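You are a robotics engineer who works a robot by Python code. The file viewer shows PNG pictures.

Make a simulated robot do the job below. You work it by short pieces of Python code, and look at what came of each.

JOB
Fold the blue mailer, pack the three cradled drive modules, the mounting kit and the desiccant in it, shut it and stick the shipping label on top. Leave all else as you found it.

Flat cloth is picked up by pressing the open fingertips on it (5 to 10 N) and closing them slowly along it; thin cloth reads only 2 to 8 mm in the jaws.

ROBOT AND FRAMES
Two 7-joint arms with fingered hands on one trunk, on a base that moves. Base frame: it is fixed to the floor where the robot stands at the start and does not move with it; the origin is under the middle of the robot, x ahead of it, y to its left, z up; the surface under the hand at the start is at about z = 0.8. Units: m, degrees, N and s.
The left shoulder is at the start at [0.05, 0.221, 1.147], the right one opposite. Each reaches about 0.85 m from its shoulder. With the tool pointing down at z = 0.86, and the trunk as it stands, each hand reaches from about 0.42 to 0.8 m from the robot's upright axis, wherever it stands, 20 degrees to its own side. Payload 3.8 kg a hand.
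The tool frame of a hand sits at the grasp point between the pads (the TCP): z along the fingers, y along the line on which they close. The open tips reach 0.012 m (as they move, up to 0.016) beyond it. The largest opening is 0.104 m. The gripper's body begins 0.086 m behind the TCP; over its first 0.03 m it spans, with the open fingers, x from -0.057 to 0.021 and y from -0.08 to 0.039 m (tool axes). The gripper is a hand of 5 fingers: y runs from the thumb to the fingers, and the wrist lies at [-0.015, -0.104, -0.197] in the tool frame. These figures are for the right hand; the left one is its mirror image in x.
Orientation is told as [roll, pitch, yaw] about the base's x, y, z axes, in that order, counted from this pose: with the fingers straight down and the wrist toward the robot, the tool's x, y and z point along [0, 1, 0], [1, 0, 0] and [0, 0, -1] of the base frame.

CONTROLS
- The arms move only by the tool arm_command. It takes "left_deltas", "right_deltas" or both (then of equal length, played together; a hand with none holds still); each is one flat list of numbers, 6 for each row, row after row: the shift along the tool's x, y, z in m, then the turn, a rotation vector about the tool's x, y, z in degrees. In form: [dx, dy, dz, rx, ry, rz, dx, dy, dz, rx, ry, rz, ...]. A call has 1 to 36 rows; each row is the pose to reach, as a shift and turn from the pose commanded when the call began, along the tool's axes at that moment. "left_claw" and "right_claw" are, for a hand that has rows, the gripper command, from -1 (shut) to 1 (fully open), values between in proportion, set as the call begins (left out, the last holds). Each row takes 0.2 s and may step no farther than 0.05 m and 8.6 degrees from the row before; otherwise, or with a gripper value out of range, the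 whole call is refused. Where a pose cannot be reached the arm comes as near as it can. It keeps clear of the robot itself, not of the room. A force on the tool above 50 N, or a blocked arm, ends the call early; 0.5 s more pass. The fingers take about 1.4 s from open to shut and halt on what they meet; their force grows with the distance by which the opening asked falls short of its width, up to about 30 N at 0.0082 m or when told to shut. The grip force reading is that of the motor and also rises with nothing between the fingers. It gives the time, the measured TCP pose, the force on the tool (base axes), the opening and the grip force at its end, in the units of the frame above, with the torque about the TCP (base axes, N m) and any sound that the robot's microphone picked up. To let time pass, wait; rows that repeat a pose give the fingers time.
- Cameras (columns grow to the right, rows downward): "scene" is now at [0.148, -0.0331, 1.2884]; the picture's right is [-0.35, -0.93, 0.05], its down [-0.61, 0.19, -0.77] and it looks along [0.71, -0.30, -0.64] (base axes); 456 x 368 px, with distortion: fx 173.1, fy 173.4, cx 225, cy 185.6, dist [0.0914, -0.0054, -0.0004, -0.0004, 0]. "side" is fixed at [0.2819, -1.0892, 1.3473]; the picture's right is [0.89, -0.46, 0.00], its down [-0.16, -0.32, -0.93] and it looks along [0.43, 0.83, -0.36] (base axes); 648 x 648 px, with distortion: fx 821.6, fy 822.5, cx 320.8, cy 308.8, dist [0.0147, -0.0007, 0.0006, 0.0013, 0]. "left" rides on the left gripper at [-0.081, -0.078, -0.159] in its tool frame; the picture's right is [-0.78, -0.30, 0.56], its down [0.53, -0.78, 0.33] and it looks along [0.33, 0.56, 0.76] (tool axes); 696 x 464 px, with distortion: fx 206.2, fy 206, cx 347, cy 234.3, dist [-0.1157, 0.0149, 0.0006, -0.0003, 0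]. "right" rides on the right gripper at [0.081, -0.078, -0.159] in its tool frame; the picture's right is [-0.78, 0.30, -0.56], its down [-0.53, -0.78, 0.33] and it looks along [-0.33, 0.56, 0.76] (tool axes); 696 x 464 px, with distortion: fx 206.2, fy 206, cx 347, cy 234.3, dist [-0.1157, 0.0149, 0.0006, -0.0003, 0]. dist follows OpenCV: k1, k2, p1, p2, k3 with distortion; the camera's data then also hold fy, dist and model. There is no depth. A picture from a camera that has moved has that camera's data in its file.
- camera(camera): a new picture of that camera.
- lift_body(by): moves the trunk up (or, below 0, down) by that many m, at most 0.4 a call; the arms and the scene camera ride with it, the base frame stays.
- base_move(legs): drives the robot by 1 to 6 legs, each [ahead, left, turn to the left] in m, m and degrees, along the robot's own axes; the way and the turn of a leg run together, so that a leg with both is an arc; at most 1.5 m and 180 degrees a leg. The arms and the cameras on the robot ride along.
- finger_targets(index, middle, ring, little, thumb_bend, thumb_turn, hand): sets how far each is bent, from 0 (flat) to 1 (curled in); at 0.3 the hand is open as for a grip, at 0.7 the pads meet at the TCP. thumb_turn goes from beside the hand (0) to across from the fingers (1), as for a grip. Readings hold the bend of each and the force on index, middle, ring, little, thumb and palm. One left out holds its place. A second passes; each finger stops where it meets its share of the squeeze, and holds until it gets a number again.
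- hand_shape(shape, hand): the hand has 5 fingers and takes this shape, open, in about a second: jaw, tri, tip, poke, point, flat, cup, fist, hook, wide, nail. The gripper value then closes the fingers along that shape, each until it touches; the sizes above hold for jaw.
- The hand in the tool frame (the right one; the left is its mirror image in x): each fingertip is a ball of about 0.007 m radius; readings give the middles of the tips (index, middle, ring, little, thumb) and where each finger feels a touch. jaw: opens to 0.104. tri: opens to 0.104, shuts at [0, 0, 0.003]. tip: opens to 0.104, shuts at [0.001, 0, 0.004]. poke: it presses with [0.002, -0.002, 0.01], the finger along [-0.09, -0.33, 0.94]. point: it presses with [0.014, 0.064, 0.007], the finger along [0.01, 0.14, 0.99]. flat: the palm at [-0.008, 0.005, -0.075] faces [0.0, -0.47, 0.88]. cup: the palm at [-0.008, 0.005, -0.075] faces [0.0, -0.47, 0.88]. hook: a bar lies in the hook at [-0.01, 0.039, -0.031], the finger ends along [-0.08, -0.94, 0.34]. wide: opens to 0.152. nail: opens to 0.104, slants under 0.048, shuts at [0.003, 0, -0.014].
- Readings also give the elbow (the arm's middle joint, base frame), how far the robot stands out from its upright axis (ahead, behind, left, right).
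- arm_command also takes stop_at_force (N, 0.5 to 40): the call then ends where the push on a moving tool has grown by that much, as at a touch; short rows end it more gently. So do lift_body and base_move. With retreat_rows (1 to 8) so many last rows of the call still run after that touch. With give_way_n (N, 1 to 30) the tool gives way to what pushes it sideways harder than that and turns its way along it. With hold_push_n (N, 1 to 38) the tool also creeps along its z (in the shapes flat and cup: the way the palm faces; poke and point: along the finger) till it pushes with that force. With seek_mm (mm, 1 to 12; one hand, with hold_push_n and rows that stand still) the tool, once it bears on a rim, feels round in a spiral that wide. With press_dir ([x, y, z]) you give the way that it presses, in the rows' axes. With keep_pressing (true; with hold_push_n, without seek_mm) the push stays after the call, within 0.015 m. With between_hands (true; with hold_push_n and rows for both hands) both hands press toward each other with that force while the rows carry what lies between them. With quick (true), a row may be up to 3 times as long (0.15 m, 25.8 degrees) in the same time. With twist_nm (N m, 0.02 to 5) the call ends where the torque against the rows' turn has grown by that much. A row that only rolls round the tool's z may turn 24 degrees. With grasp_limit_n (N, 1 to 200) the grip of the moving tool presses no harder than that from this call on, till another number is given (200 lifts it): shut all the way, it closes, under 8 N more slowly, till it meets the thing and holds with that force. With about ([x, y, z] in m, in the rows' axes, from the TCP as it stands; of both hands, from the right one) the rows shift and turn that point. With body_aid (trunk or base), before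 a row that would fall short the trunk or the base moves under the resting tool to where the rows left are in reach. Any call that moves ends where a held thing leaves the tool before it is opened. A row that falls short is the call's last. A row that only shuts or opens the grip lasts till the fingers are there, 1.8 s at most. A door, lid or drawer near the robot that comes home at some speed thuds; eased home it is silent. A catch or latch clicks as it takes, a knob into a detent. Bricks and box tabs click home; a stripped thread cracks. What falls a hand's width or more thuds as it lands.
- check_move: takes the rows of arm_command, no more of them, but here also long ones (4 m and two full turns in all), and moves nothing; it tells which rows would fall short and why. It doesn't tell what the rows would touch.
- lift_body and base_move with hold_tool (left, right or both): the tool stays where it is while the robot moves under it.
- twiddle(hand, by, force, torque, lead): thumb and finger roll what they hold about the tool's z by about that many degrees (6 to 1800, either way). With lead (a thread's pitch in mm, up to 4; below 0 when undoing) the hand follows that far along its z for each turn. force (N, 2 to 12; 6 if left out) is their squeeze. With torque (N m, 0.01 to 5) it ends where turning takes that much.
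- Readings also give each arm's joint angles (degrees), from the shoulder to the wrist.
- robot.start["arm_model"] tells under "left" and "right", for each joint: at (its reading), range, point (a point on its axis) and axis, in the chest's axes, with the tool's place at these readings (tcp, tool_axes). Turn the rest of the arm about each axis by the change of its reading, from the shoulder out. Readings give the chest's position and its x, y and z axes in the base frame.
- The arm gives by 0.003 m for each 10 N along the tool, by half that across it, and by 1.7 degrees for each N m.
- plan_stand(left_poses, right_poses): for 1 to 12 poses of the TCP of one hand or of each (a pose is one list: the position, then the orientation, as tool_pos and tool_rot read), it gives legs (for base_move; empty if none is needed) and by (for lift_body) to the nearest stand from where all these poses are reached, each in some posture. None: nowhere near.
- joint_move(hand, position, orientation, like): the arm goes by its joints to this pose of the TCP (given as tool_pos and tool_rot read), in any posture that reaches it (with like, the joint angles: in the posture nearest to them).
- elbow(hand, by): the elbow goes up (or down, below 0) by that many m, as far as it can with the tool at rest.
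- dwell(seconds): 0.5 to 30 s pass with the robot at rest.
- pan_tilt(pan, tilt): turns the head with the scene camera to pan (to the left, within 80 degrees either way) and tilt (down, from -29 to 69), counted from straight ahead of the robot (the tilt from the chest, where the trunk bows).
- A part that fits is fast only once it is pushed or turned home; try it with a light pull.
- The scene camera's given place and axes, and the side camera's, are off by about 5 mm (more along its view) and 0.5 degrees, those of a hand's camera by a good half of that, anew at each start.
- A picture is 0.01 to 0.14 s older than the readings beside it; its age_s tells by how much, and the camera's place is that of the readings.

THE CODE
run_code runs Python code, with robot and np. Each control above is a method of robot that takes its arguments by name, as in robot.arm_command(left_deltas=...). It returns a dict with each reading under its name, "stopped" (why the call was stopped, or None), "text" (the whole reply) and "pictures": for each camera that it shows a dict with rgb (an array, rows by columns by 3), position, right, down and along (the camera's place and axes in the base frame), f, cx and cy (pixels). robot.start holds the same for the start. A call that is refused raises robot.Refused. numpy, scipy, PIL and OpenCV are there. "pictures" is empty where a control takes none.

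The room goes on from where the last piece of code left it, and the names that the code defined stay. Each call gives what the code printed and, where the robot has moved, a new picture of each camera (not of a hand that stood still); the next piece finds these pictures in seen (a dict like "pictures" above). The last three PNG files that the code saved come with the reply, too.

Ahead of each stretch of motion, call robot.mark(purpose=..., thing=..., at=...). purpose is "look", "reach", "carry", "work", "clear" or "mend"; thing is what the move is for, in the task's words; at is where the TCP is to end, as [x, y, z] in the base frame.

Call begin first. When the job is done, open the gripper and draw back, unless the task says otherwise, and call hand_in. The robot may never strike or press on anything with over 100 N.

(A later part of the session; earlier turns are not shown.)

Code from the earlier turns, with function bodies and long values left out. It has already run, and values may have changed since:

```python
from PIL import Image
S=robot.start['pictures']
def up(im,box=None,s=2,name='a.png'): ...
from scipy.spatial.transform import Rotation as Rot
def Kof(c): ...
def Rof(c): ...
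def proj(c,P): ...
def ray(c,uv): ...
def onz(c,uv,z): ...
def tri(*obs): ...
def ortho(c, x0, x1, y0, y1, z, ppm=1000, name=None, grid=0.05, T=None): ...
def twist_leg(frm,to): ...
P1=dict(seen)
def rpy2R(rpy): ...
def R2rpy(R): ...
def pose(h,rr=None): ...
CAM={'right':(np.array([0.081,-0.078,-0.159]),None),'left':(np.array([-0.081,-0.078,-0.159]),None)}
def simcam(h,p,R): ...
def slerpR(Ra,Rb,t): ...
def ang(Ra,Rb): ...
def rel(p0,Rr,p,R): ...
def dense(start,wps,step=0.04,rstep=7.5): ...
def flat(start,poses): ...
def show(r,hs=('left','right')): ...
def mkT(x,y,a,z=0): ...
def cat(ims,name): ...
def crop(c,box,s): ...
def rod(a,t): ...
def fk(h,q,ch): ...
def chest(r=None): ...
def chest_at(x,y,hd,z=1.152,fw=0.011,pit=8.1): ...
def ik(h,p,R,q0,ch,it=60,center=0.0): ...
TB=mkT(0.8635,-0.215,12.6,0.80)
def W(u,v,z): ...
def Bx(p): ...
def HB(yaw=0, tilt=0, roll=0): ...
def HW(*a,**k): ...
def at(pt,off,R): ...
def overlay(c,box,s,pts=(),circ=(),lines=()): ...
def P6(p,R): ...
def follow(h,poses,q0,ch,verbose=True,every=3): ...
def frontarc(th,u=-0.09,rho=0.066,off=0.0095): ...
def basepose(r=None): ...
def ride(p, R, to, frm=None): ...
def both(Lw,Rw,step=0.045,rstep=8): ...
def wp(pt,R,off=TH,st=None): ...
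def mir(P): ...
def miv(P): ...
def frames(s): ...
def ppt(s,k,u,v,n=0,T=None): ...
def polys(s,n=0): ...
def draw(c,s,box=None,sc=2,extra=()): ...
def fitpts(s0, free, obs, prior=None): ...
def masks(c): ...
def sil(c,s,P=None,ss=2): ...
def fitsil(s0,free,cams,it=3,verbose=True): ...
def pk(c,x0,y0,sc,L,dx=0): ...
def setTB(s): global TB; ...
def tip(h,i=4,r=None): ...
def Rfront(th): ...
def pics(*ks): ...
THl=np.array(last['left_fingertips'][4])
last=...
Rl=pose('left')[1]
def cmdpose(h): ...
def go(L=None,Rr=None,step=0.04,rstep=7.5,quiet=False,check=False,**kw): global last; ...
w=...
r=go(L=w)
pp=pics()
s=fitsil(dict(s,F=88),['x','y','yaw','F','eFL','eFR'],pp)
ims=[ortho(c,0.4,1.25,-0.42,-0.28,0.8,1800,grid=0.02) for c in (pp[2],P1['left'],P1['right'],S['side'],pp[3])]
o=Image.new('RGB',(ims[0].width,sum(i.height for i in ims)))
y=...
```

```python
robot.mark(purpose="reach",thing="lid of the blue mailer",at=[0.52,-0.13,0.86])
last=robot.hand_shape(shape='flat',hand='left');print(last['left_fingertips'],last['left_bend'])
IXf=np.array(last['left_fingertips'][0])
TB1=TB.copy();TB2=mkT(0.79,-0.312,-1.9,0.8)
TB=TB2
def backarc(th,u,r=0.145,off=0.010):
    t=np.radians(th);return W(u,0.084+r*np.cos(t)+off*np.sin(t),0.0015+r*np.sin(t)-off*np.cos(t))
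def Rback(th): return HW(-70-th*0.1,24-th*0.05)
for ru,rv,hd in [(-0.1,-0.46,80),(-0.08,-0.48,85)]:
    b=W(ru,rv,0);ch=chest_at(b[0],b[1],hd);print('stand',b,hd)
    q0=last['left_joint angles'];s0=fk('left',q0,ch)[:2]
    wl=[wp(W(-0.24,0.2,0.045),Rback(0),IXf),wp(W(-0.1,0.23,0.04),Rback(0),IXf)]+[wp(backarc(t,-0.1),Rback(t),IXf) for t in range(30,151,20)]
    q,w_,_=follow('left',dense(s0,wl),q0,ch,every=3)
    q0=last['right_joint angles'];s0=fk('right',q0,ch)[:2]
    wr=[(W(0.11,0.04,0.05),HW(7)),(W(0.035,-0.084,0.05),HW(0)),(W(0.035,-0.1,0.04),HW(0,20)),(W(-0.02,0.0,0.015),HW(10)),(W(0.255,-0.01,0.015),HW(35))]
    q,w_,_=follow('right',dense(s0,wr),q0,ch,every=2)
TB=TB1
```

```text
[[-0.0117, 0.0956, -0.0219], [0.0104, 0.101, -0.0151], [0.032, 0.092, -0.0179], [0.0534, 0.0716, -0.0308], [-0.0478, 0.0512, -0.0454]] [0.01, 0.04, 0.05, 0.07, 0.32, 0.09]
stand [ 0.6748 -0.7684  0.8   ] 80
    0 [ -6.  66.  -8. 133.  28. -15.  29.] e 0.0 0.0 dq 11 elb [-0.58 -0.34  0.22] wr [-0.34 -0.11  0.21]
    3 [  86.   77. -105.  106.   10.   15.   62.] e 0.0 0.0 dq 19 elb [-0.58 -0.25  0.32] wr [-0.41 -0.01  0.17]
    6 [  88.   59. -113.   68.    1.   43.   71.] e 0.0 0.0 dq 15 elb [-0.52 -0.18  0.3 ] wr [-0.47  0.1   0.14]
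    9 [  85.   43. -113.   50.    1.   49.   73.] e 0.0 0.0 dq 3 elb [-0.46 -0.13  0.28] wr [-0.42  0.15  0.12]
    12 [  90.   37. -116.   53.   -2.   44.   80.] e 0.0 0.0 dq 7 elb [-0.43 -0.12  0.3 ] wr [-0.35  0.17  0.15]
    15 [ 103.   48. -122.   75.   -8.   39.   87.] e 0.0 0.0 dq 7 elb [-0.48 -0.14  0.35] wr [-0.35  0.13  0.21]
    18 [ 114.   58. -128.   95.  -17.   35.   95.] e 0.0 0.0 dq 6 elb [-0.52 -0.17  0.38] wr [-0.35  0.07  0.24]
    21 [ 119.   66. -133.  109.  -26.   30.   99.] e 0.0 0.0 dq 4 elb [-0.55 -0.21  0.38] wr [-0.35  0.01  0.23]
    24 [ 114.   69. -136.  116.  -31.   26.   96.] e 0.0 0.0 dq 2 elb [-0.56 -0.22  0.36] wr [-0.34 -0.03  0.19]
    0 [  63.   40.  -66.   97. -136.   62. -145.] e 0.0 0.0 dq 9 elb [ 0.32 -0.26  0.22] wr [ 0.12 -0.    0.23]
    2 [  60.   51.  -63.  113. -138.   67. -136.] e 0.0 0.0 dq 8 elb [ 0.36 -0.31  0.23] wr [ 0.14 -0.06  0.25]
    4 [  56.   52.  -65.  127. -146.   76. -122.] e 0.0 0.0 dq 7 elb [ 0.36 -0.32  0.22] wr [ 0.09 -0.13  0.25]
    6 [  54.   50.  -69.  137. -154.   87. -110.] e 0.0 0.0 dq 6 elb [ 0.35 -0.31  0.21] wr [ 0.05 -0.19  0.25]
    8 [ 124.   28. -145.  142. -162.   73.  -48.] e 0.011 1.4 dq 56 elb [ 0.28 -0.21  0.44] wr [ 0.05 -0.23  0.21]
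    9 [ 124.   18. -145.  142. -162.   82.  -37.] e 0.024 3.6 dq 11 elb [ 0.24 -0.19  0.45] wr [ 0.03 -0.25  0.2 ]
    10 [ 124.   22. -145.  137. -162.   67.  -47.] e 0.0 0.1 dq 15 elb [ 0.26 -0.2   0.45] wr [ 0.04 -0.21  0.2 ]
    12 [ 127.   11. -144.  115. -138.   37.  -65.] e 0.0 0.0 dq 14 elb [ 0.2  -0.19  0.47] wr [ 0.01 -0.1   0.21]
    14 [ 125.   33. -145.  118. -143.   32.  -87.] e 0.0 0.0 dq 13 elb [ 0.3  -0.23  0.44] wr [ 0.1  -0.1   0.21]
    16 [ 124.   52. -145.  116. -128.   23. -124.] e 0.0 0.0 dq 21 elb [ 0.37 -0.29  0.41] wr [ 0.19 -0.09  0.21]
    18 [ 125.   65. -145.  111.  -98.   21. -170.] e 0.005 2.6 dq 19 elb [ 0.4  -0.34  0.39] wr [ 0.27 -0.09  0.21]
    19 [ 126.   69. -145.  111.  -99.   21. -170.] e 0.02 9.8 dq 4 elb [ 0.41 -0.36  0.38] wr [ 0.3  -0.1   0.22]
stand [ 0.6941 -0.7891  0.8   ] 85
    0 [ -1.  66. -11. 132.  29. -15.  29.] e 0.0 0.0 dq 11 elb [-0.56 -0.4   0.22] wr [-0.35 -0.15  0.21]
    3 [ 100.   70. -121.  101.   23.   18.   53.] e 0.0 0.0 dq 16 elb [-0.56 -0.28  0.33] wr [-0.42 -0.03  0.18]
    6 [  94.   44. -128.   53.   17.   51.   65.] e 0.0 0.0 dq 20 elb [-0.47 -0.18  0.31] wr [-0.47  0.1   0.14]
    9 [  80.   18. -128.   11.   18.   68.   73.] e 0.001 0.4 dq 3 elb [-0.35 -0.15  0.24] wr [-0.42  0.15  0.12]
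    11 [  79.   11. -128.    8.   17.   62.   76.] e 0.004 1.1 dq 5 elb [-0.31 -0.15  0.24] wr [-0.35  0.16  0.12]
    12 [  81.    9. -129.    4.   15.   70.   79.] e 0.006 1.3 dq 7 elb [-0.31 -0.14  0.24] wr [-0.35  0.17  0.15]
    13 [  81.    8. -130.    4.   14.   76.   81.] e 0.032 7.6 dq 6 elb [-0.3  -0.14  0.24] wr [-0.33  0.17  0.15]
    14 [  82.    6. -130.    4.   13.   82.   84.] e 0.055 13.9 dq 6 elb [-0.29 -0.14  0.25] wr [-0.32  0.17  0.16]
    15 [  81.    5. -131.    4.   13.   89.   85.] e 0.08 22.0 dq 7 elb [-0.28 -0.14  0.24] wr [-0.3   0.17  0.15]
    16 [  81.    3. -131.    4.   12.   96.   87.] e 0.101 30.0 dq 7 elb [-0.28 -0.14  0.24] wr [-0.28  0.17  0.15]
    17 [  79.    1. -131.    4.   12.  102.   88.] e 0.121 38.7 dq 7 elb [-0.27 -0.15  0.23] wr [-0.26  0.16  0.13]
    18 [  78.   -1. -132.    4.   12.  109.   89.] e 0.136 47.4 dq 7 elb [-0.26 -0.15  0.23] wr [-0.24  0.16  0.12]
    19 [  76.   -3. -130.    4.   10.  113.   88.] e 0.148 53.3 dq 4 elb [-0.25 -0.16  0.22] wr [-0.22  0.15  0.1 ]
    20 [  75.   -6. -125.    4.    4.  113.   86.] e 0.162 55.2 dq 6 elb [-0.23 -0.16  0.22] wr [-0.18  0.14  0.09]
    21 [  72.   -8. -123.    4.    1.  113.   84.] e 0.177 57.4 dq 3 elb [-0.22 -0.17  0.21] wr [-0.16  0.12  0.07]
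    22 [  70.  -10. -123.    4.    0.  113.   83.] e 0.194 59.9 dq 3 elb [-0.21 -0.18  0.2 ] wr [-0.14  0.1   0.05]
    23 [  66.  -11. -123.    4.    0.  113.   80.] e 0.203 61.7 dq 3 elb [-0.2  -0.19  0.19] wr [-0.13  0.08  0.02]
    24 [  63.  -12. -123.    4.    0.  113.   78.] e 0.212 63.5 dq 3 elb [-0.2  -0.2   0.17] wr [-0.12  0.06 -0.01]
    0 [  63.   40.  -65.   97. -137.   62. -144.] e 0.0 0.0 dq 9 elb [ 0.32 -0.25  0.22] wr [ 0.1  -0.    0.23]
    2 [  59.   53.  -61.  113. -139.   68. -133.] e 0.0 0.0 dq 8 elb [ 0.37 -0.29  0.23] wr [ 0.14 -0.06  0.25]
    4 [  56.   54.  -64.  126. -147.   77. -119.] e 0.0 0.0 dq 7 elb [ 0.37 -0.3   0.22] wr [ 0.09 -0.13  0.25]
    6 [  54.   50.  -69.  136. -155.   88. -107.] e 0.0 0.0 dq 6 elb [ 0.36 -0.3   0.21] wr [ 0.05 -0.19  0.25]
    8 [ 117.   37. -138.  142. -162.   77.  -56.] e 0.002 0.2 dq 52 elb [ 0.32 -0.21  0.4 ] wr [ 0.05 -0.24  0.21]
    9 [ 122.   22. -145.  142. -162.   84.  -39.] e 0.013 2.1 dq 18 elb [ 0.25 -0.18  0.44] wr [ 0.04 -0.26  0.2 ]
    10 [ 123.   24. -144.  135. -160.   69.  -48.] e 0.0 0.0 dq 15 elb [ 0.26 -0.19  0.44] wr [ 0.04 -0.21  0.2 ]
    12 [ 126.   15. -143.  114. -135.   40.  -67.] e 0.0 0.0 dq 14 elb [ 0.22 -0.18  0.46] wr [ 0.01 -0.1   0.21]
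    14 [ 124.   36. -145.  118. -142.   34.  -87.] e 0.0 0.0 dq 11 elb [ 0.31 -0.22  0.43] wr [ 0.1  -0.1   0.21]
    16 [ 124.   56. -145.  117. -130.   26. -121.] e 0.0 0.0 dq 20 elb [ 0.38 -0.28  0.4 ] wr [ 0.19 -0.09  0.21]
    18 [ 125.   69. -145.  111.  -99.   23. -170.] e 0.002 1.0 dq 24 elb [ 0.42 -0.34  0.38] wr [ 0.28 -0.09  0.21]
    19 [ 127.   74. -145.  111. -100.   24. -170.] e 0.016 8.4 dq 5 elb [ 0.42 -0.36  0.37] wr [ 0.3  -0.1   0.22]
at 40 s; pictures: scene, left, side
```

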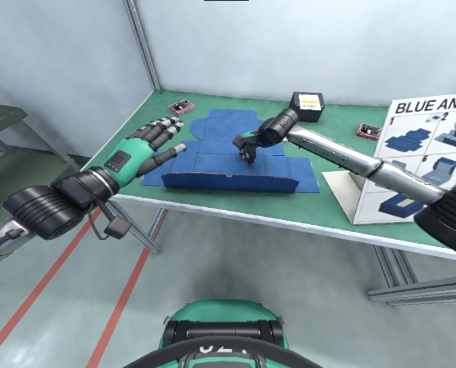

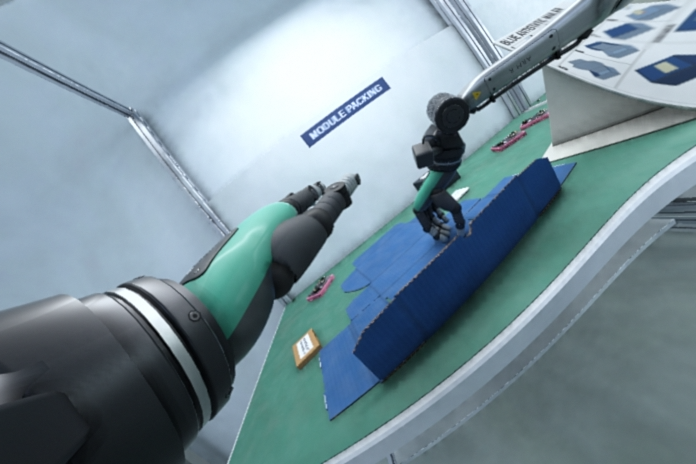

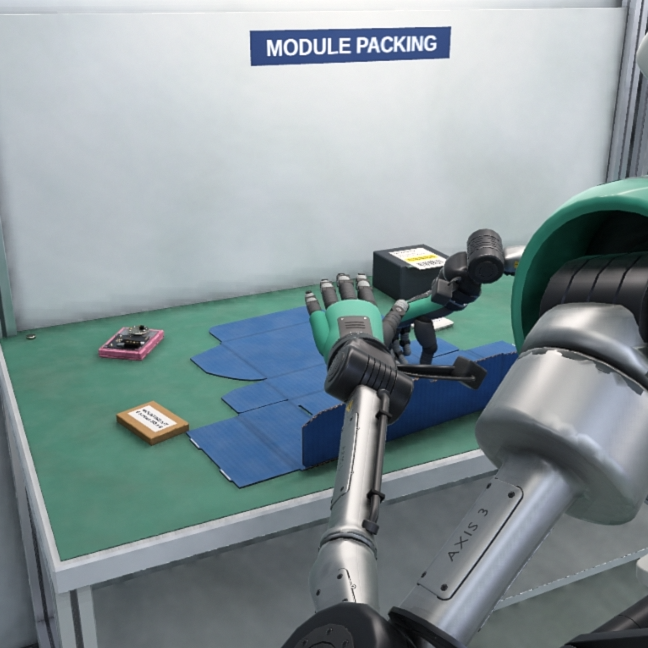

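```python
THf=np.array(last['left_fingertips'][4])
TB=TB2
def Rback(th): return HW(-72-th*0.1,26-th*0.05)
for ru,rv,hd in [(-0.09,-0.475,77)]:
    b=W(ru,rv,0);ch=chest_at(b[0],b[1],hd);print('stand',b,hd)
    q0=last['left_joint angles'];s0=fk('left',q0,ch)[:2]
    wl=[wp(W(-0.24,0.22,0.045),Rback(0),IXf),wp(W(-0.08,0.26,0.04),Rback(0),IXf)]+[wp(backarc(t,-0.11,0.14),Rback(t),THf) for t in range(30,151,20)]
    q,w_,_=follow('left',dense(s0,wl),q0,ch,every=4)
    q0,e,a,_=ik('right',W(0.11,0.04,0.15),HW(7),[50,40,-50,110,35,-75,35],ch);print(q0,e);s0=fk('right',q0,ch)[:2]
    wr=[(W(0.11,0.04,0.05),HW(7)),(W(0.035,-0.084,0.05),HW(0)),(W(0.035,-0.1,0.04),HW(0,15)),(W(-0.02,0.0,0.015),HW(10)),(W(0.255,-0.01,0.015),HW(35))]
    q,w_,_=follow('right',dense(s0,wr),q0,ch,every=2)
stand=(b[0],b[1],hd)
TB=TB1
```

```text
stand [ 0.6843 -0.7838  0.8   ] 77
    0 [ -7.  66.  -6. 134.  28. -14.  30.] e 0.0 0.0 dq 10 elb [-0.56 -0.34  0.22] wr [-0.31 -0.12  0.21]
    4 [ 73.  76. -91.  96.  -2.  23.  72.] e 0.0 0.0 dq 11 elb [-0.55 -0.24  0.3 ] wr [-0.41  0.02  0.16]
    8 [ 74.  34. -95.  11.  -9.  76.  71.] e 0.002 0.6 dq 40 elb [-0.39 -0.13  0.24] wr [-0.49  0.16  0.12]
    12 [ 76.  23. -96.  13. -10.  63.  76.] e 0.004 1.1 dq 4 elb [-0.33 -0.11  0.24] wr [-0.36  0.19  0.11]
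    13 [ 76.  21. -96.  15. -10.  59.  77.] e 0.007 1.7 dq 5 elb [-0.32 -0.11  0.24] wr [-0.33  0.19  0.11]
    14 [ 78.  14. -98.   4. -12.  68.  78.] e 0.022 0.8 dq 11 elb [-0.29 -0.11  0.24] wr [-0.31  0.2   0.14]
    16 [ 82.  13. -99.   4. -14.  76.  81.] e 0.028 6.5 dq 6 elb [-0.28 -0.1   0.26] wr [-0.3   0.21  0.17]
    17 [  82.   11. -100.    4.  -14.   82.   82.] e 0.056 14.2 dq 7 elb [-0.27 -0.1   0.26] wr [-0.28  0.21  0.18]
    18 [  83.    8. -100.    4.  -15.   89.   82.] e 0.081 22.0 dq 7 elb [-0.26 -0.1   0.27] wr [-0.25  0.21  0.18]
    19 [  83.    6. -101.    4.  -15.   96.   82.] e 0.105 30.6 dq 7 elb [-0.24 -0.11  0.26] wr [-0.22  0.21  0.18]
    20 [  82.    3. -101.    4.  -16.  102.   81.] e 0.124 39.2 dq 7 elb [-0.23 -0.11  0.26] wr [-0.19  0.2   0.17]
    21 [  81.   -0. -102.    4.  -16.  108.   80.] e 0.14 47.3 dq 6 elb [-0.22 -0.12  0.26] wr [-0.16  0.19  0.16]
    22 [  79.   -3. -104.    4.  -15.  113.   79.] e 0.153 54.5 dq 5 elb [-0.2  -0.12  0.25] wr [-0.13  0.18  0.14]
    23 [  75.   -4. -111.    4.   -7.  113.   80.] e 0.164 56.5 dq 7 elb [-0.2  -0.13  0.22] wr [-0.13  0.16  0.1 ]
    24 [  71.   -5. -115.    4.   -2.  113.   80.] e 0.177 58.8 dq 5 elb [-0.2  -0.15  0.21] wr [-0.12  0.14  0.06]
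    25 [  68.   -6. -117.    4.   -0.  113.   79.] e 0.184 60.5 dq 3 elb [-0.19 -0.16  0.19] wr [-0.11  0.12  0.03]
    26 [  65.   -7. -117.    4.    0.  113.   77.] e 0.192 62.2 dq 3 elb [-0.19 -0.17  0.18] wr [-0.1  0.1  0. ]
[ 60.5324  36.205  -45.6056 109.697   44.3551 -86.0351  33.4409] 5.476401266125858e-07
    0 [ 57.  37. -47. 109.  42. -82.  34.] e 0.0 0.0 dq 4 elb [ 0.33 -0.3   0.2 ] wr [ 0.14 -0.06  0.31]
    2 [ 51.  37. -50. 107.  36. -74.  34.] e 0.0 0.0 dq 4 elb [ 0.33 -0.32  0.18] wr [ 0.14 -0.06  0.25]
    4 [ 46.  39. -52. 121.  28. -82.  46.] e 0.0 0.0 dq 7 elb [ 0.33 -0.34  0.17] wr [ 0.09 -0.13  0.25]
    6 [ 42.  37. -57. 132.  20. -91.  57.] e 0.0 0.0 dq 5 elb [ 0.32 -0.35  0.15] wr [ 0.05 -0.19  0.25]
    8 [ 33.  45. -64. 139.  -4. -81.  65.] e 0.0 0.0 dq 13 elb [ 0.34 -0.4   0.15] wr [ 0.05 -0.25  0.2 ]
    10 [ 44.  31. -62. 120.  15. -80.  52.] e 0.0 0.0 dq 10 elb [ 0.3  -0.33  0.14] wr [ 0.03 -0.15  0.21]
    12 [ 49.  32. -59. 111.  28. -74.  40.] e 0.0 0.0 dq 7 elb [ 0.3  -0.32  0.16] wr [ 0.06 -0.1   0.21]
    14 [ 47.  45. -55. 112.  43. -63.  25.] e 0.0 0.0 dq 8 elb [ 0.35 -0.35  0.19] wr [ 0.15 -0.1   0.21]
    16 [ 47.  56. -51. 108.  61. -55.   4.] e 0.0 0.0 dq 11 elb [ 0.39 -0.39  0.22] wr [ 0.24 -0.09  0.21]
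    18 [ 47.  63. -49.  99.  81. -52. -22.] e 0.0 0.0 dq 13 elb [ 0.4  -0.41  0.24] wr [ 0.33 -0.09  0.21]
at 40 s; pictures: none, as the robot has not moved
```

```python
TB=TB2
def Rback(th): return HW(-66-th*0.14,26-th*0.05)
b=W(-0.1,-0.455,0);stand=(b[0],b[1],77.)
ch=chest_at(*stand)
q0=last['left_joint angles'];s0=fk('left',q0,ch)[:2]
wl=[wp(W(-0.24,0.19,0.06),Rback(0),IXf),wp(W(-0.08,0.255,0.042),Rback(0),IXf)]+[wp(backarc(t,-0.11,0.135),Rback(t),THf) for t in range(30,151,20)]
q,w_,_=follow('left',dense(s0,wl),q0,ch,every=4)
Lp=ride(*wl[0],stand)
TB=TB1
robot.mark(purpose="reach",thing="front wall of the blue mailer",at=list(W(0.035,-0.084,0.05)))
pr,Rr_=pose('right')
r=go(L=[Lp],Rr=[(pr+[0,0,0.05],Rr_,0.025),(W(0.10,0.0,0.17),HW(20))],right_claw=0.0)
last=robot.base_move(legs=[twist_leg(basepose(),stand)]);show(last);print(basepose())
```

```text
0 [ -9.  67.  -5. 134.  28. -14.  30.] e 0.0 0.0 dq 11 elb [-0.57 -0.32  0.23] wr [-0.33 -0.1   0.21]
    4 [ 65.  77. -83.  95. -11.  26.  78.] e 0.0 0.0 dq 11 elb [-0.56 -0.23  0.3 ] wr [-0.44  0.04  0.16]
    8 [ 71.  56. -87.  64. -19.  41.  83.] e 0.0 0.0 dq 5 elb [-0.49 -0.15  0.26] wr [-0.42  0.14  0.12]
    12 [ 77.  35. -90.  44. -23.  46.  88.] e 0.0 0.0 dq 7 elb [-0.4  -0.1   0.25] wr [-0.32  0.2   0.13]
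    16 [ 87.  51. -97.  73. -30.  40. 100.] e 0.0 0.0 dq 7 elb [-0.47 -0.12  0.3 ] wr [-0.32  0.15  0.21]
    20 [  91.   62. -102.   96.  -37.   36.  106.] e 0.0 0.0 dq 5 elb [-0.52 -0.16  0.32] wr [-0.32  0.08  0.22]
    24 [  86.   66. -105.  105.  -40.   31.  101.] e 0.0 0.0 dq 2 elb [-0.53 -0.18  0.31] wr [-0.31  0.02  0.17]
t 43.6 stopped: None  []
  left [0.5085, -0.2376, 0.7983] [0.2, -25.7, 43.3] F [0.3, -0.5, 1.0] open 0.0002 ff [0.0, 0.0, 0.1, 0.0, 0.1, 0.1] q [71.5, 64.3, -89.5, 66.7, -15.0, 46.4, 78.5]
  right [0.9572, -0.1889, 0.9613] [-0.4, 0.8, 115.1] F [0.8, 0.2, -0.8] open 0.0524 ff [0.1, 0.0, 0.0, 0.1, 0.1, 0.1] q [75.5, 44.8, -60.4, 107.5, -124.9, 78.7, -141.3]
t 46.0 stopped: None  []
  left [0.4742, -0.1308, 0.798] [-0.1, -26.0, 22.4] F [-0.8, 0.1, 0.4] open 0.0002 ff [0.0, 0.0, 0.0, 0.0, 0.0, 0.0] q [71.4, 64.2, -89.4, 66.4, -14.7, 46.7, 78.4]
  right [0.9098, -0.2463, 0.9629] [-0.4, 0.8, 94.1] F [0.0, 0.1, 0.6] open 0.0524 ff [0.1, 0.0, 0.1, 0.1, 0.0, 0.0] q [75.5, 44.8, -60.3, 107.4, -124.9, 78.8, -141.3]
[0.6722, -0.7657, 77.4]
at 46 s; pictures: scene, right, left, side
```

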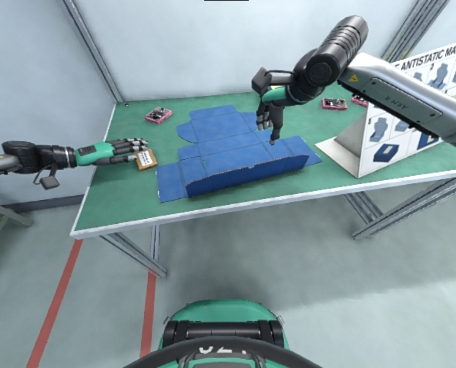

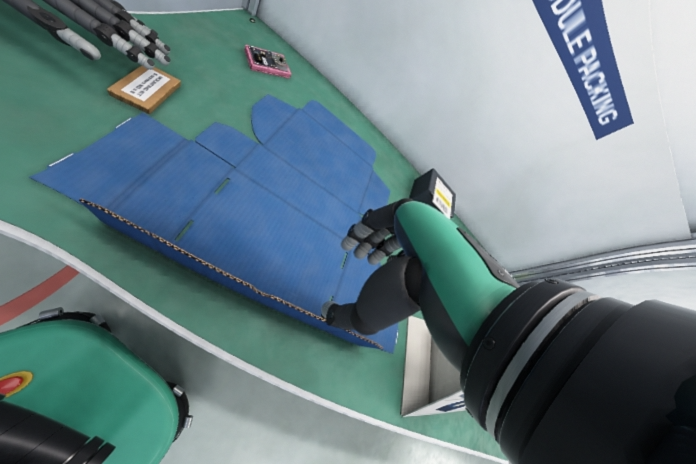

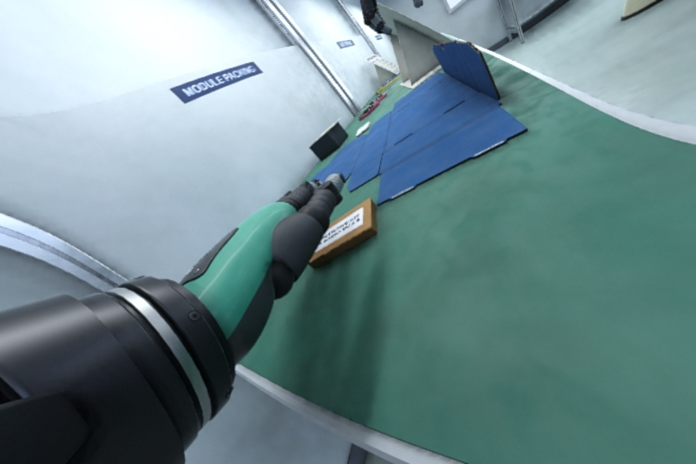

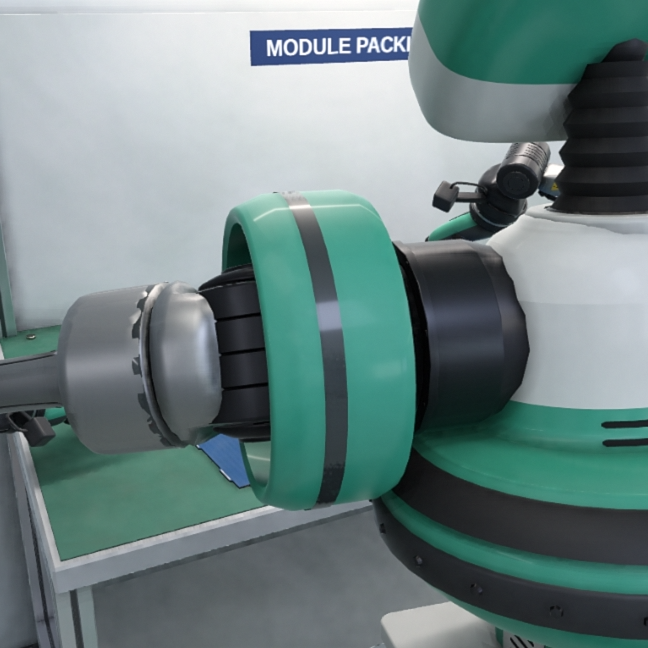

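```python
s=fitsil(s,['x','y','yaw','F'],pics('right','left','scene'));setTB(s);TB1=TB.copy()
pg,Rg=W(0.035,-0.084,0.15),HW(0)
qg,e,a,_=ik('right',pg,Rg,[55,40,-50,115,35,-85,45],chest());print(qg,e)
q0=np.array(last['right_joint angles'])
for t in np.linspace(0,1,9):
    P,Q,pts,_=fk('right',q0+(qg-q0)*t,chest());print(round(t,2),P,'cam',P+Q@CAM['right'][0],'wr',pts[5])
```

```text
{'x': 0.8577, 'y': -0.2014, 'yaw': 5.4, 'F': 95.5} 12.73
[ 59.0724  42.6364 -44.9425 116.3816  47.3577 -85.674   35.7474] 7.939575449302059e-05
0.0 [ 0.9103 -0.247   0.9625] cam [ 0.8326 -0.3287  1.1229] wr [ 0.931  -0.3477  1.1611]
0.12 [ 0.787  -0.2595  1.0131] cam [ 0.8317 -0.3225  1.1933] wr [ 0.929 -0.352  1.159]
0.25 [ 0.7252 -0.269   1.1182] cam [ 0.8796 -0.3002  1.2349] wr [ 0.9274 -0.3564  1.157 ]
0.38 [ 0.7429 -0.2509  1.2213] cam [ 0.9377 -0.2726  1.215 ] wr [ 0.9261 -0.3609  1.1552]
0.5 [ 0.8144 -0.2064  1.2649] cam [ 0.9606 -0.2643  1.1478] wr [ 0.9252 -0.3655  1.1534]
0.62 [ 0.8906 -0.1623  1.2271] cam [ 0.9345 -0.2881  1.0833] wr [ 0.9247 -0.3701  1.1518]
0.75 [ 0.9318 -0.1521  1.1307] cam [ 0.8837 -0.3294  1.062 ] wr [ 0.9245 -0.3748  1.1502]
0.88 [ 0.9287 -0.1939  1.024 ] cam [ 0.8426 -0.3601  1.0824] wr [ 0.9246 -0.3795  1.1487]
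1.0 [ 0.9004 -0.2819  0.95  ] cam [ 0.826  -0.3673  1.1101] wr [ 0.9251 -0.3844  1.1472]
at 46 s; pictures: none, as the robot has not moved
```

```python
robot.mark(purpose="reach",thing="front wall of the blue mailer",at=list(W(0.035,-0.084,0.052)))
last=robot.joint_move(hand='right',position=[float(x) for x in pg],orientation=[float(x) for x in R2rpy(Rg)],like=[float(x) for x in qg]);show(last,['right'])
r=go(Rr=[(W(0.035,-0.084,0.09),HW(0))],step=0.03)
pp=pics('right','left','scene')
s=fitsil(dict(s,F=89),['x','y','yaw','F'],pp);draw(pp[0],s).save('c.png')
```

```text
t 50.2 stopped: None  []
  right [0.8999, -0.2819, 0.9497] [0.0, 0.0, 95.5] F [-1.2, 0.0, -0.2] open 0.0522 ff [0.0, 0.1, 0.1, 0.0, 0.0, 0.1] q [58.3, 41.8, -44.0, 116.4, 46.7, -86.3, 35.2]
t 51.2 stopped: None  []
  right [0.9008, -0.2829, 0.8883] [-0.1, -0.1, 95.0] F [0.0, -0.4, 0.3] open 0.0522 ff [0.0, 0.1, 0.0, 0.0, 0.0, 0.1] q [51.3, 43.1, -46.7, 115.6, 40.6, -78.9, 35.8]
{'x': 0.8562, 'y': -0.201, 'yaw': 5.1, 'F': 95.0} 11.93
at 51 s; pictures: scene, right, side, c.png
```

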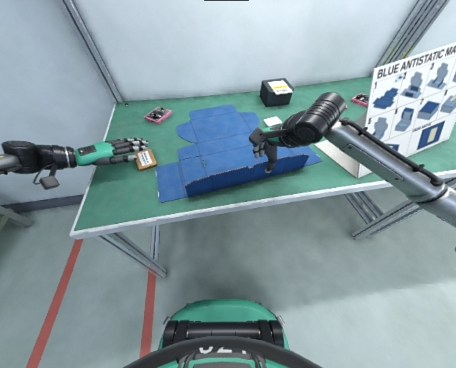

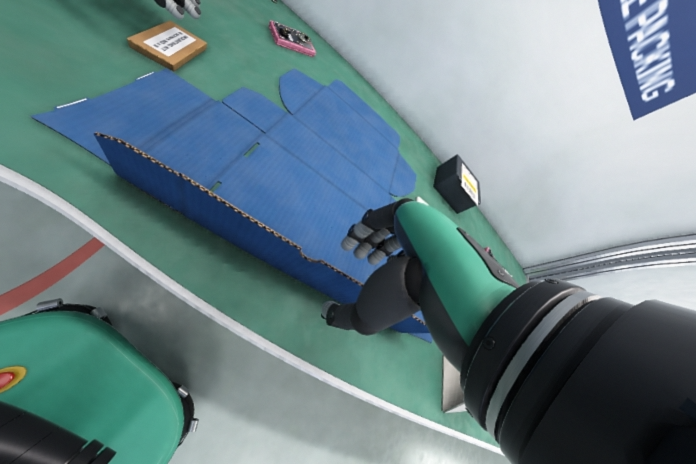

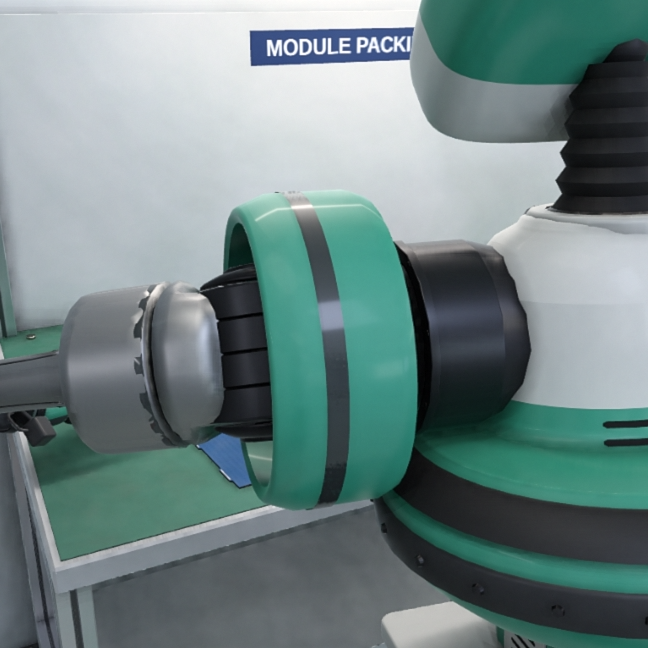

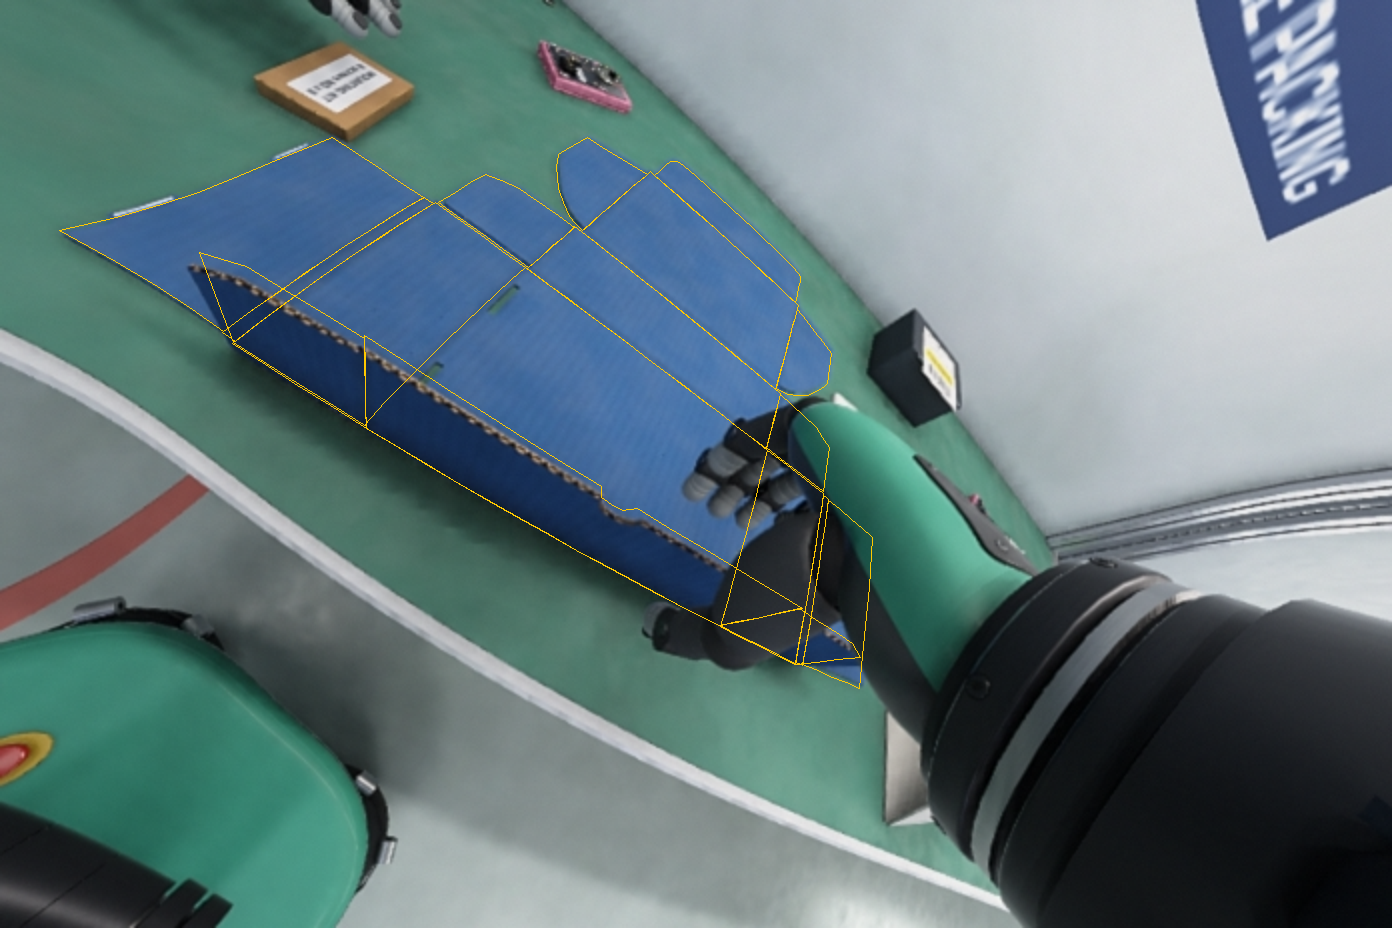

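```python
s['F']=88;setTB(s);TB1=TB.copy()
r=go(Rr=[(W(0.035,-0.0855,0.052),HW(0))],step=0.02,right_claw=-0.4)
last=robot.arm_command(right_deltas=[0]*6,right_claw=-1,grasp_limit_n=15);show(last,['right']);print(last.get('right_touch'),last['right_grip_force'])
pr,Rr_=pose('right');pb=Bx(pr);Rb=TB[:3,:3].T@Rr_
TB=TB2
robot.mark(purpose="carry",thing="blue mailer, to the bench's edge",at=list(W(*pb)))
r=go(Rr=[(W(*pb)+[0,0,0.001],TB[:3,:3]@Rb)],step=0.015);print(last.get('right_touch'))
pp=pics('right','left','scene')
s=fitsil(dict(s,x=0.79,y=-0.312,yaw=-1.9),['x','y','yaw'],pp);draw(pp[0],s).save('c.png')
```

```text
t 52.2 stopped: None  []
  right [0.8974, -0.2838, 0.853] [-0.1, -0.1, 95.0] F [-0.5, 0.6, 0.2] open 0.0323 ff [0.0, 0.1, 0.0, 0.1, 0.1, 0.1] q [47.9, 42.8, -48.6, 114.1, 36.9, -74.7, 36.2]
t 54.1 stopped: None  []
  right [0.8973, -0.2839, 0.853] [-0.1, -0.1, 95.2] F [-1.0, 0.2, 0.2] open 0.0 ff [6.0, 5.3, 1.7, 1.2, 14.2, 0.0] q [47.9, 42.8, -48.6, 114.1, 37.0, -74.6, 36.1]
[[0.0059, 0.0, 0.0043], [-0.0105, -0.0004, 0.0037], [-0.0266, -0.001, 0.0012], [-0.0433, -0.0012, -0.0122], [0.0002, -0.0026, 0.0017]] 15.1
t 56.6 stopped: None  []
  right [0.8222, -0.3979, 0.855] [0.2, -0.1, 88.5] F [0.2, -0.3, 0.1] open 0.0 ff [9.5, 4.1, 0.5, 0.0, 14.0, 0.1] q [39.9, 41.8, -55.6, 137.2, 20.7, -91.8, 57.8]
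[[0.007, 0.0012, 0.005], [-0.0096, -0.0012, 0.0047], [-0.0266, -0.0028, -0.0003], None, [0.0005, -0.0039, 0.0026]]
{'x': 0.8024, 'y': -0.3075, 'yaw': -8.5} 15.48
at 57 s; pictures: scene, right, side, c.png
```

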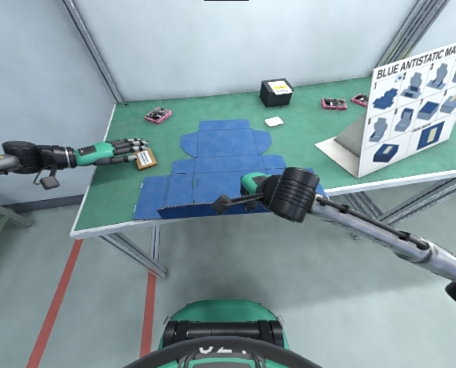

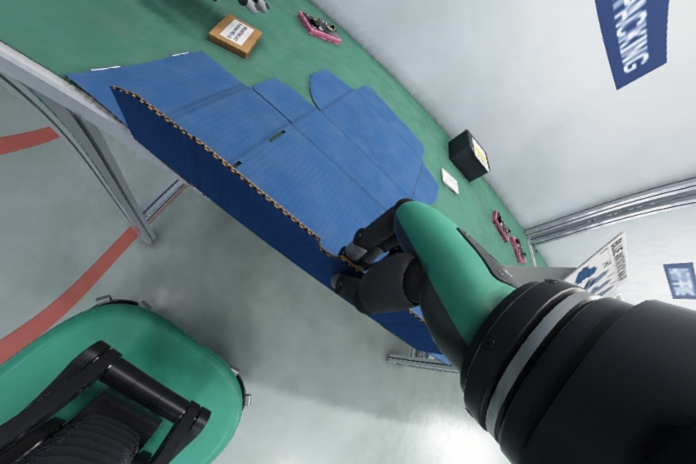

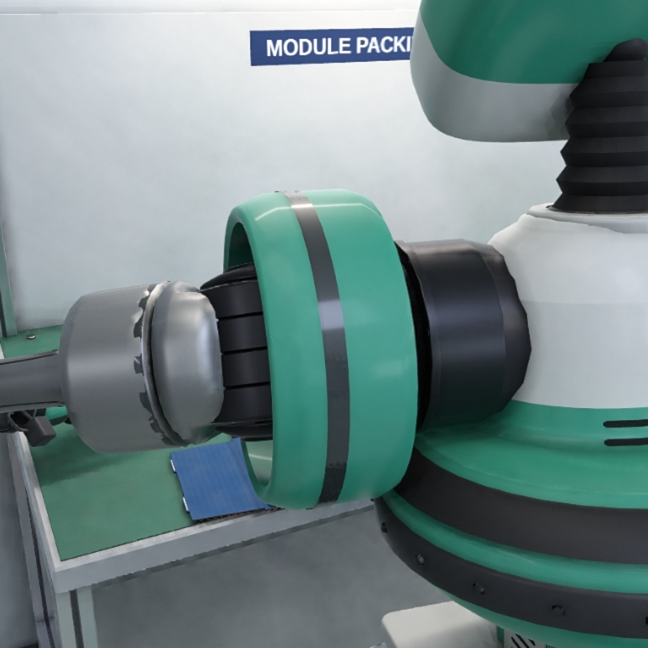

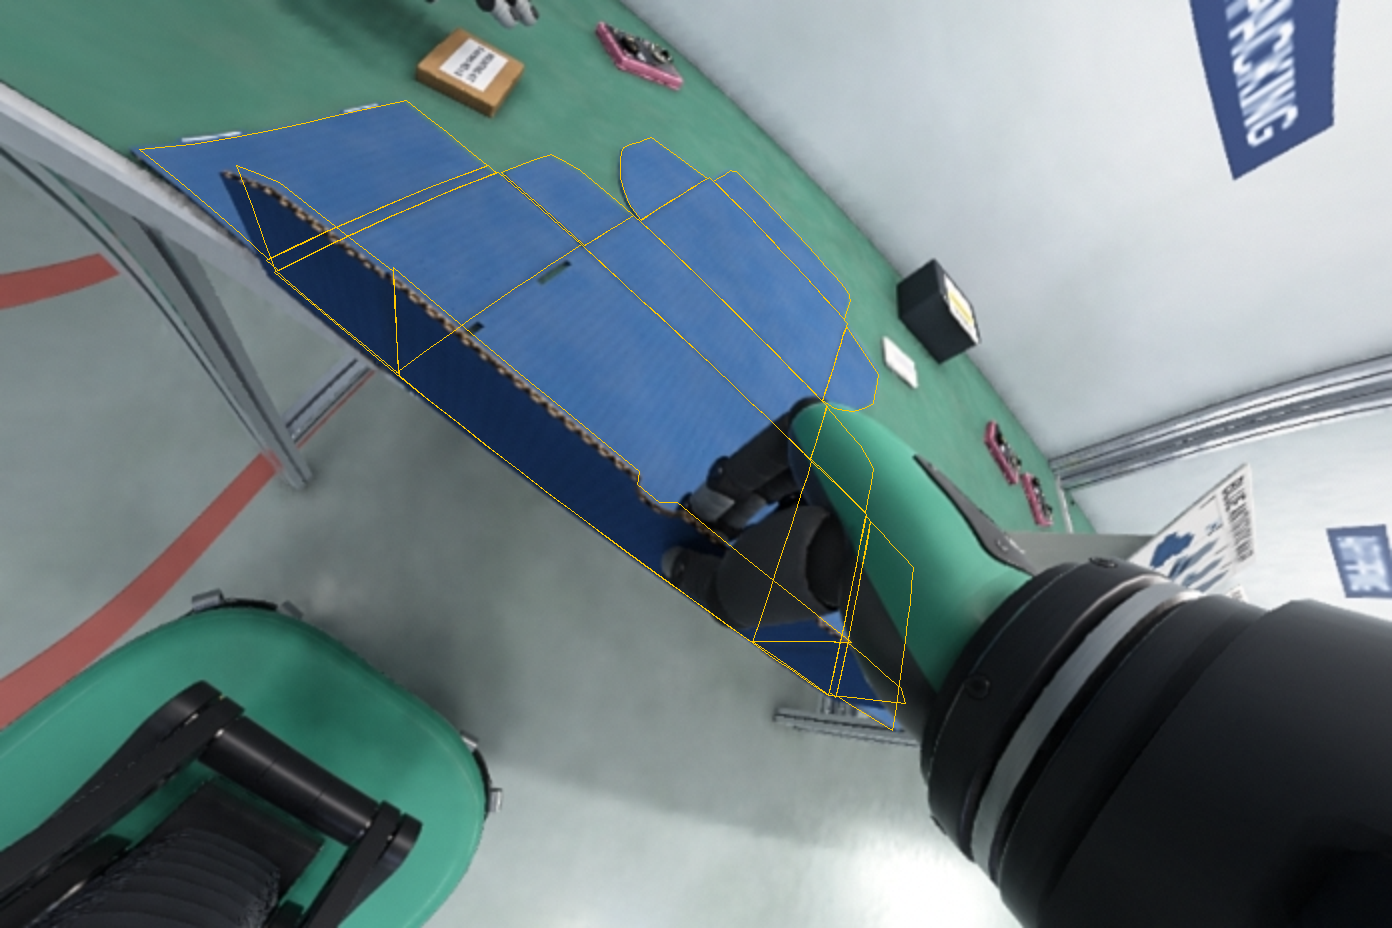

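```python
pr,Rr_=pose('right')
Rz=lambda a:Rot.from_euler('z',a,degrees=True).as_matrix()
robot.mark(purpose="carry",thing="blue mailer, to the bench's edge",at=list(pr+[0.003,-0.001,0]))
r=go(Rr=[(pr+[0.003,-0.001,0],Rz(8)@Rr_)],rstep=3);print(last.get('right_touch'))
pp=pics('right','left','scene')
s=fitsil(dict(s,x=0.795,y=-0.312,yaw=-2,F=86),['x','y','yaw'],pp);draw(pp[0],s).save('c.png')
```

```text
t 57.7 stopped: None  []
  right [0.8263, -0.3981, 0.8555] [0.1, 0.0, 96.3] F [0.5, -0.2, -0.9] open 0.0 ff [11.1, 2.9, 0.1, 0.0, 13.8, 0.0] q [39.9, 45.5, -54.0, 137.5, 26.2, -85.5, 50.8]
[[0.0062, 0.0023, 0.005], [-0.0086, -0.0014, 0.0038], None, None, [0.0009, -0.0028, 0.0019]]
{'x': 0.8036, 'y': -0.309, 'yaw': -7.1} 17.9
at 58 s; pictures: scene, right, side, c.png
```

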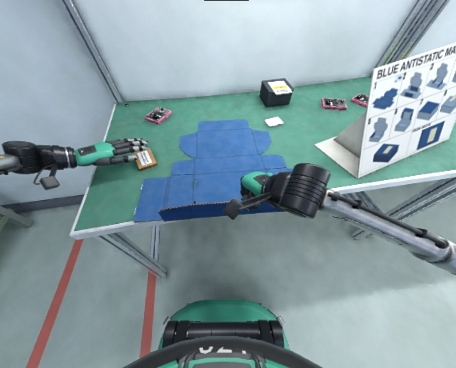

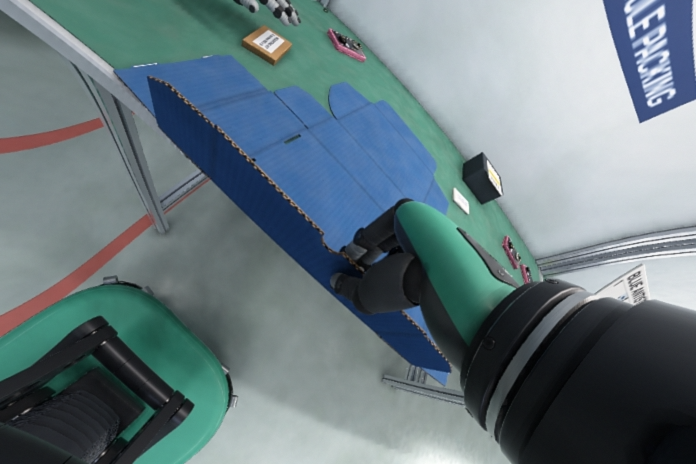

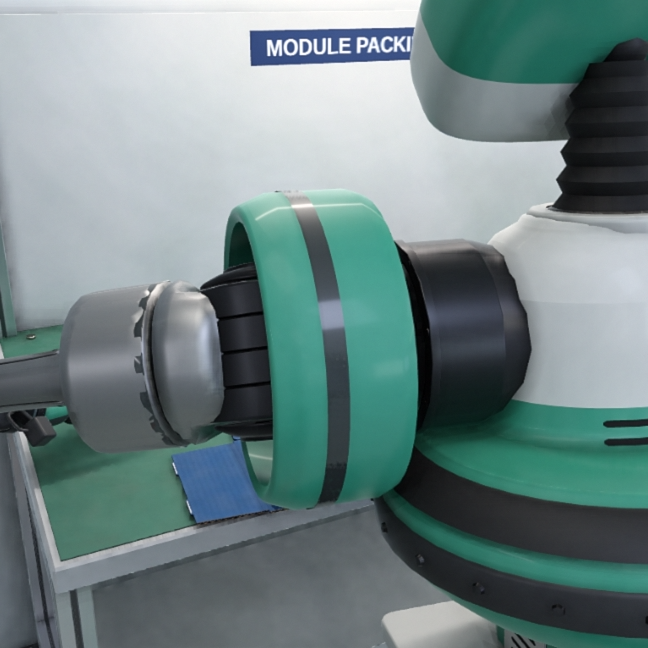

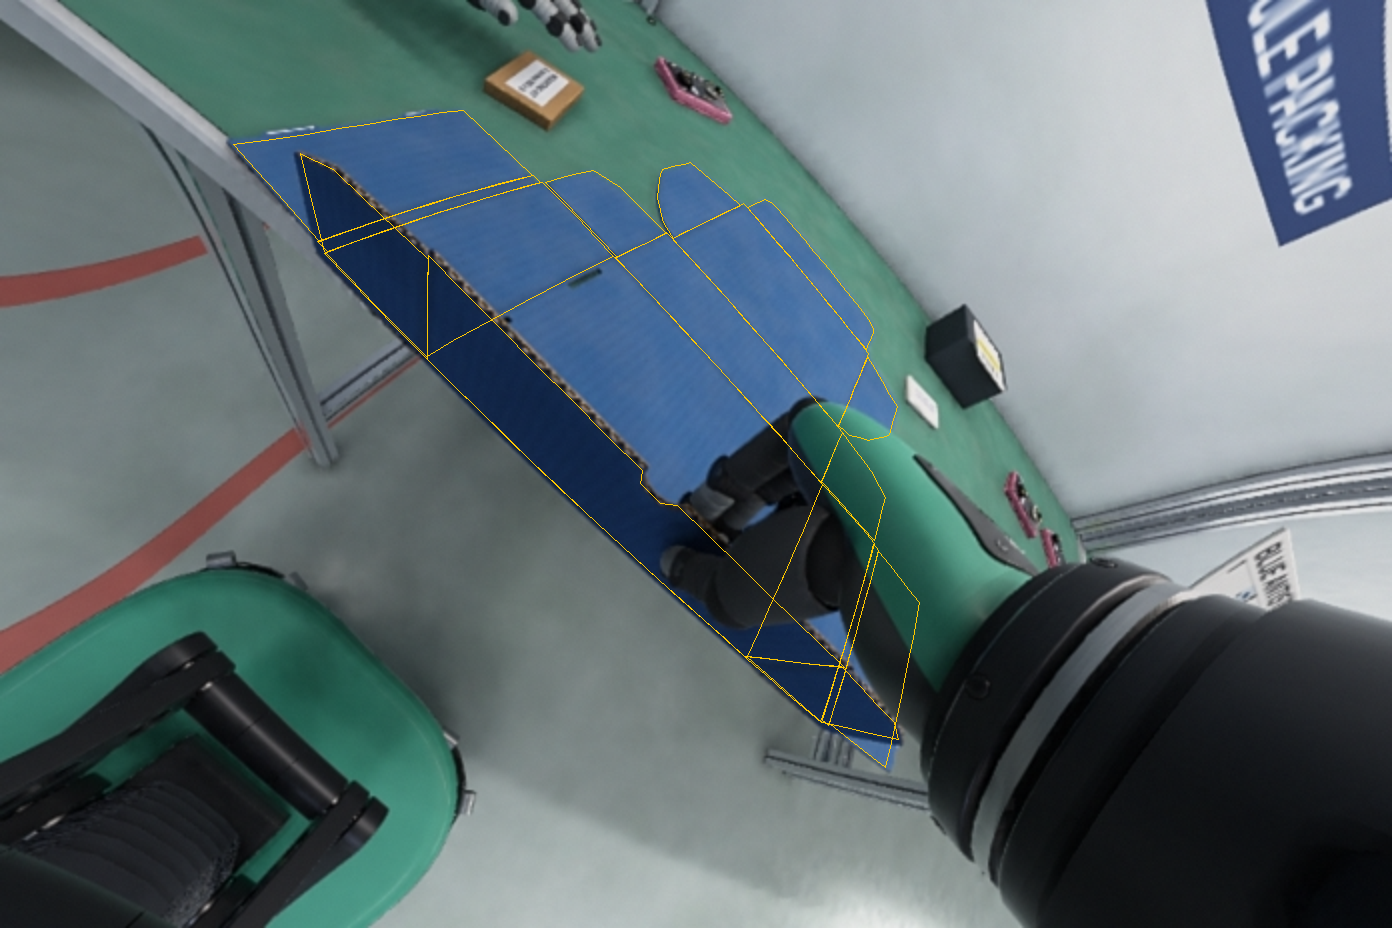

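```python
setTB(s)
ex=np.array([np.cos(np.radians(-1.9)),np.sin(np.radians(-1.9)),0]);E0=np.array([0.826,-0.365,0.799])
pr0,Rr0=pose('right')
def tiltpose(a,k=0.5): return (E0+rod(ex,np.radians(a))@(pr0-E0),rod(ex,np.radians(a*k))@Rz(-a*0.3)@Rr0)
w=[tiltpose(a) for a in (3,7,11,15,19,23)]
robot.mark(purpose="work",thing="tip the blue mailer to get under its lid",at=list(w[-1][0]))
r=go(Rr=w);print(last.get('right_touch'))
pp=pics('right','left','scene')
```

```text
t 59.6 stopped: None  []
  right [0.8236, -0.4176, 0.8411] [-0.4, -11.5, 89.5] F [0.6, -0.1, 3.1] open 0.0 ff [9.5, 5.4, 0.9, 0.0, 14.3, 0.0] q [30.0, 49.0, -60.4, 144.0, 0.1, -81.8, 62.7]
[[0.0071, 0.0008, 0.005], [-0.0103, -0.0016, 0.0053], [-0.0257, -0.0021, 0.0002], None, [0.0011, -0.0029, 0.0022]]
at 60 s; pictures: scene, right, side
```

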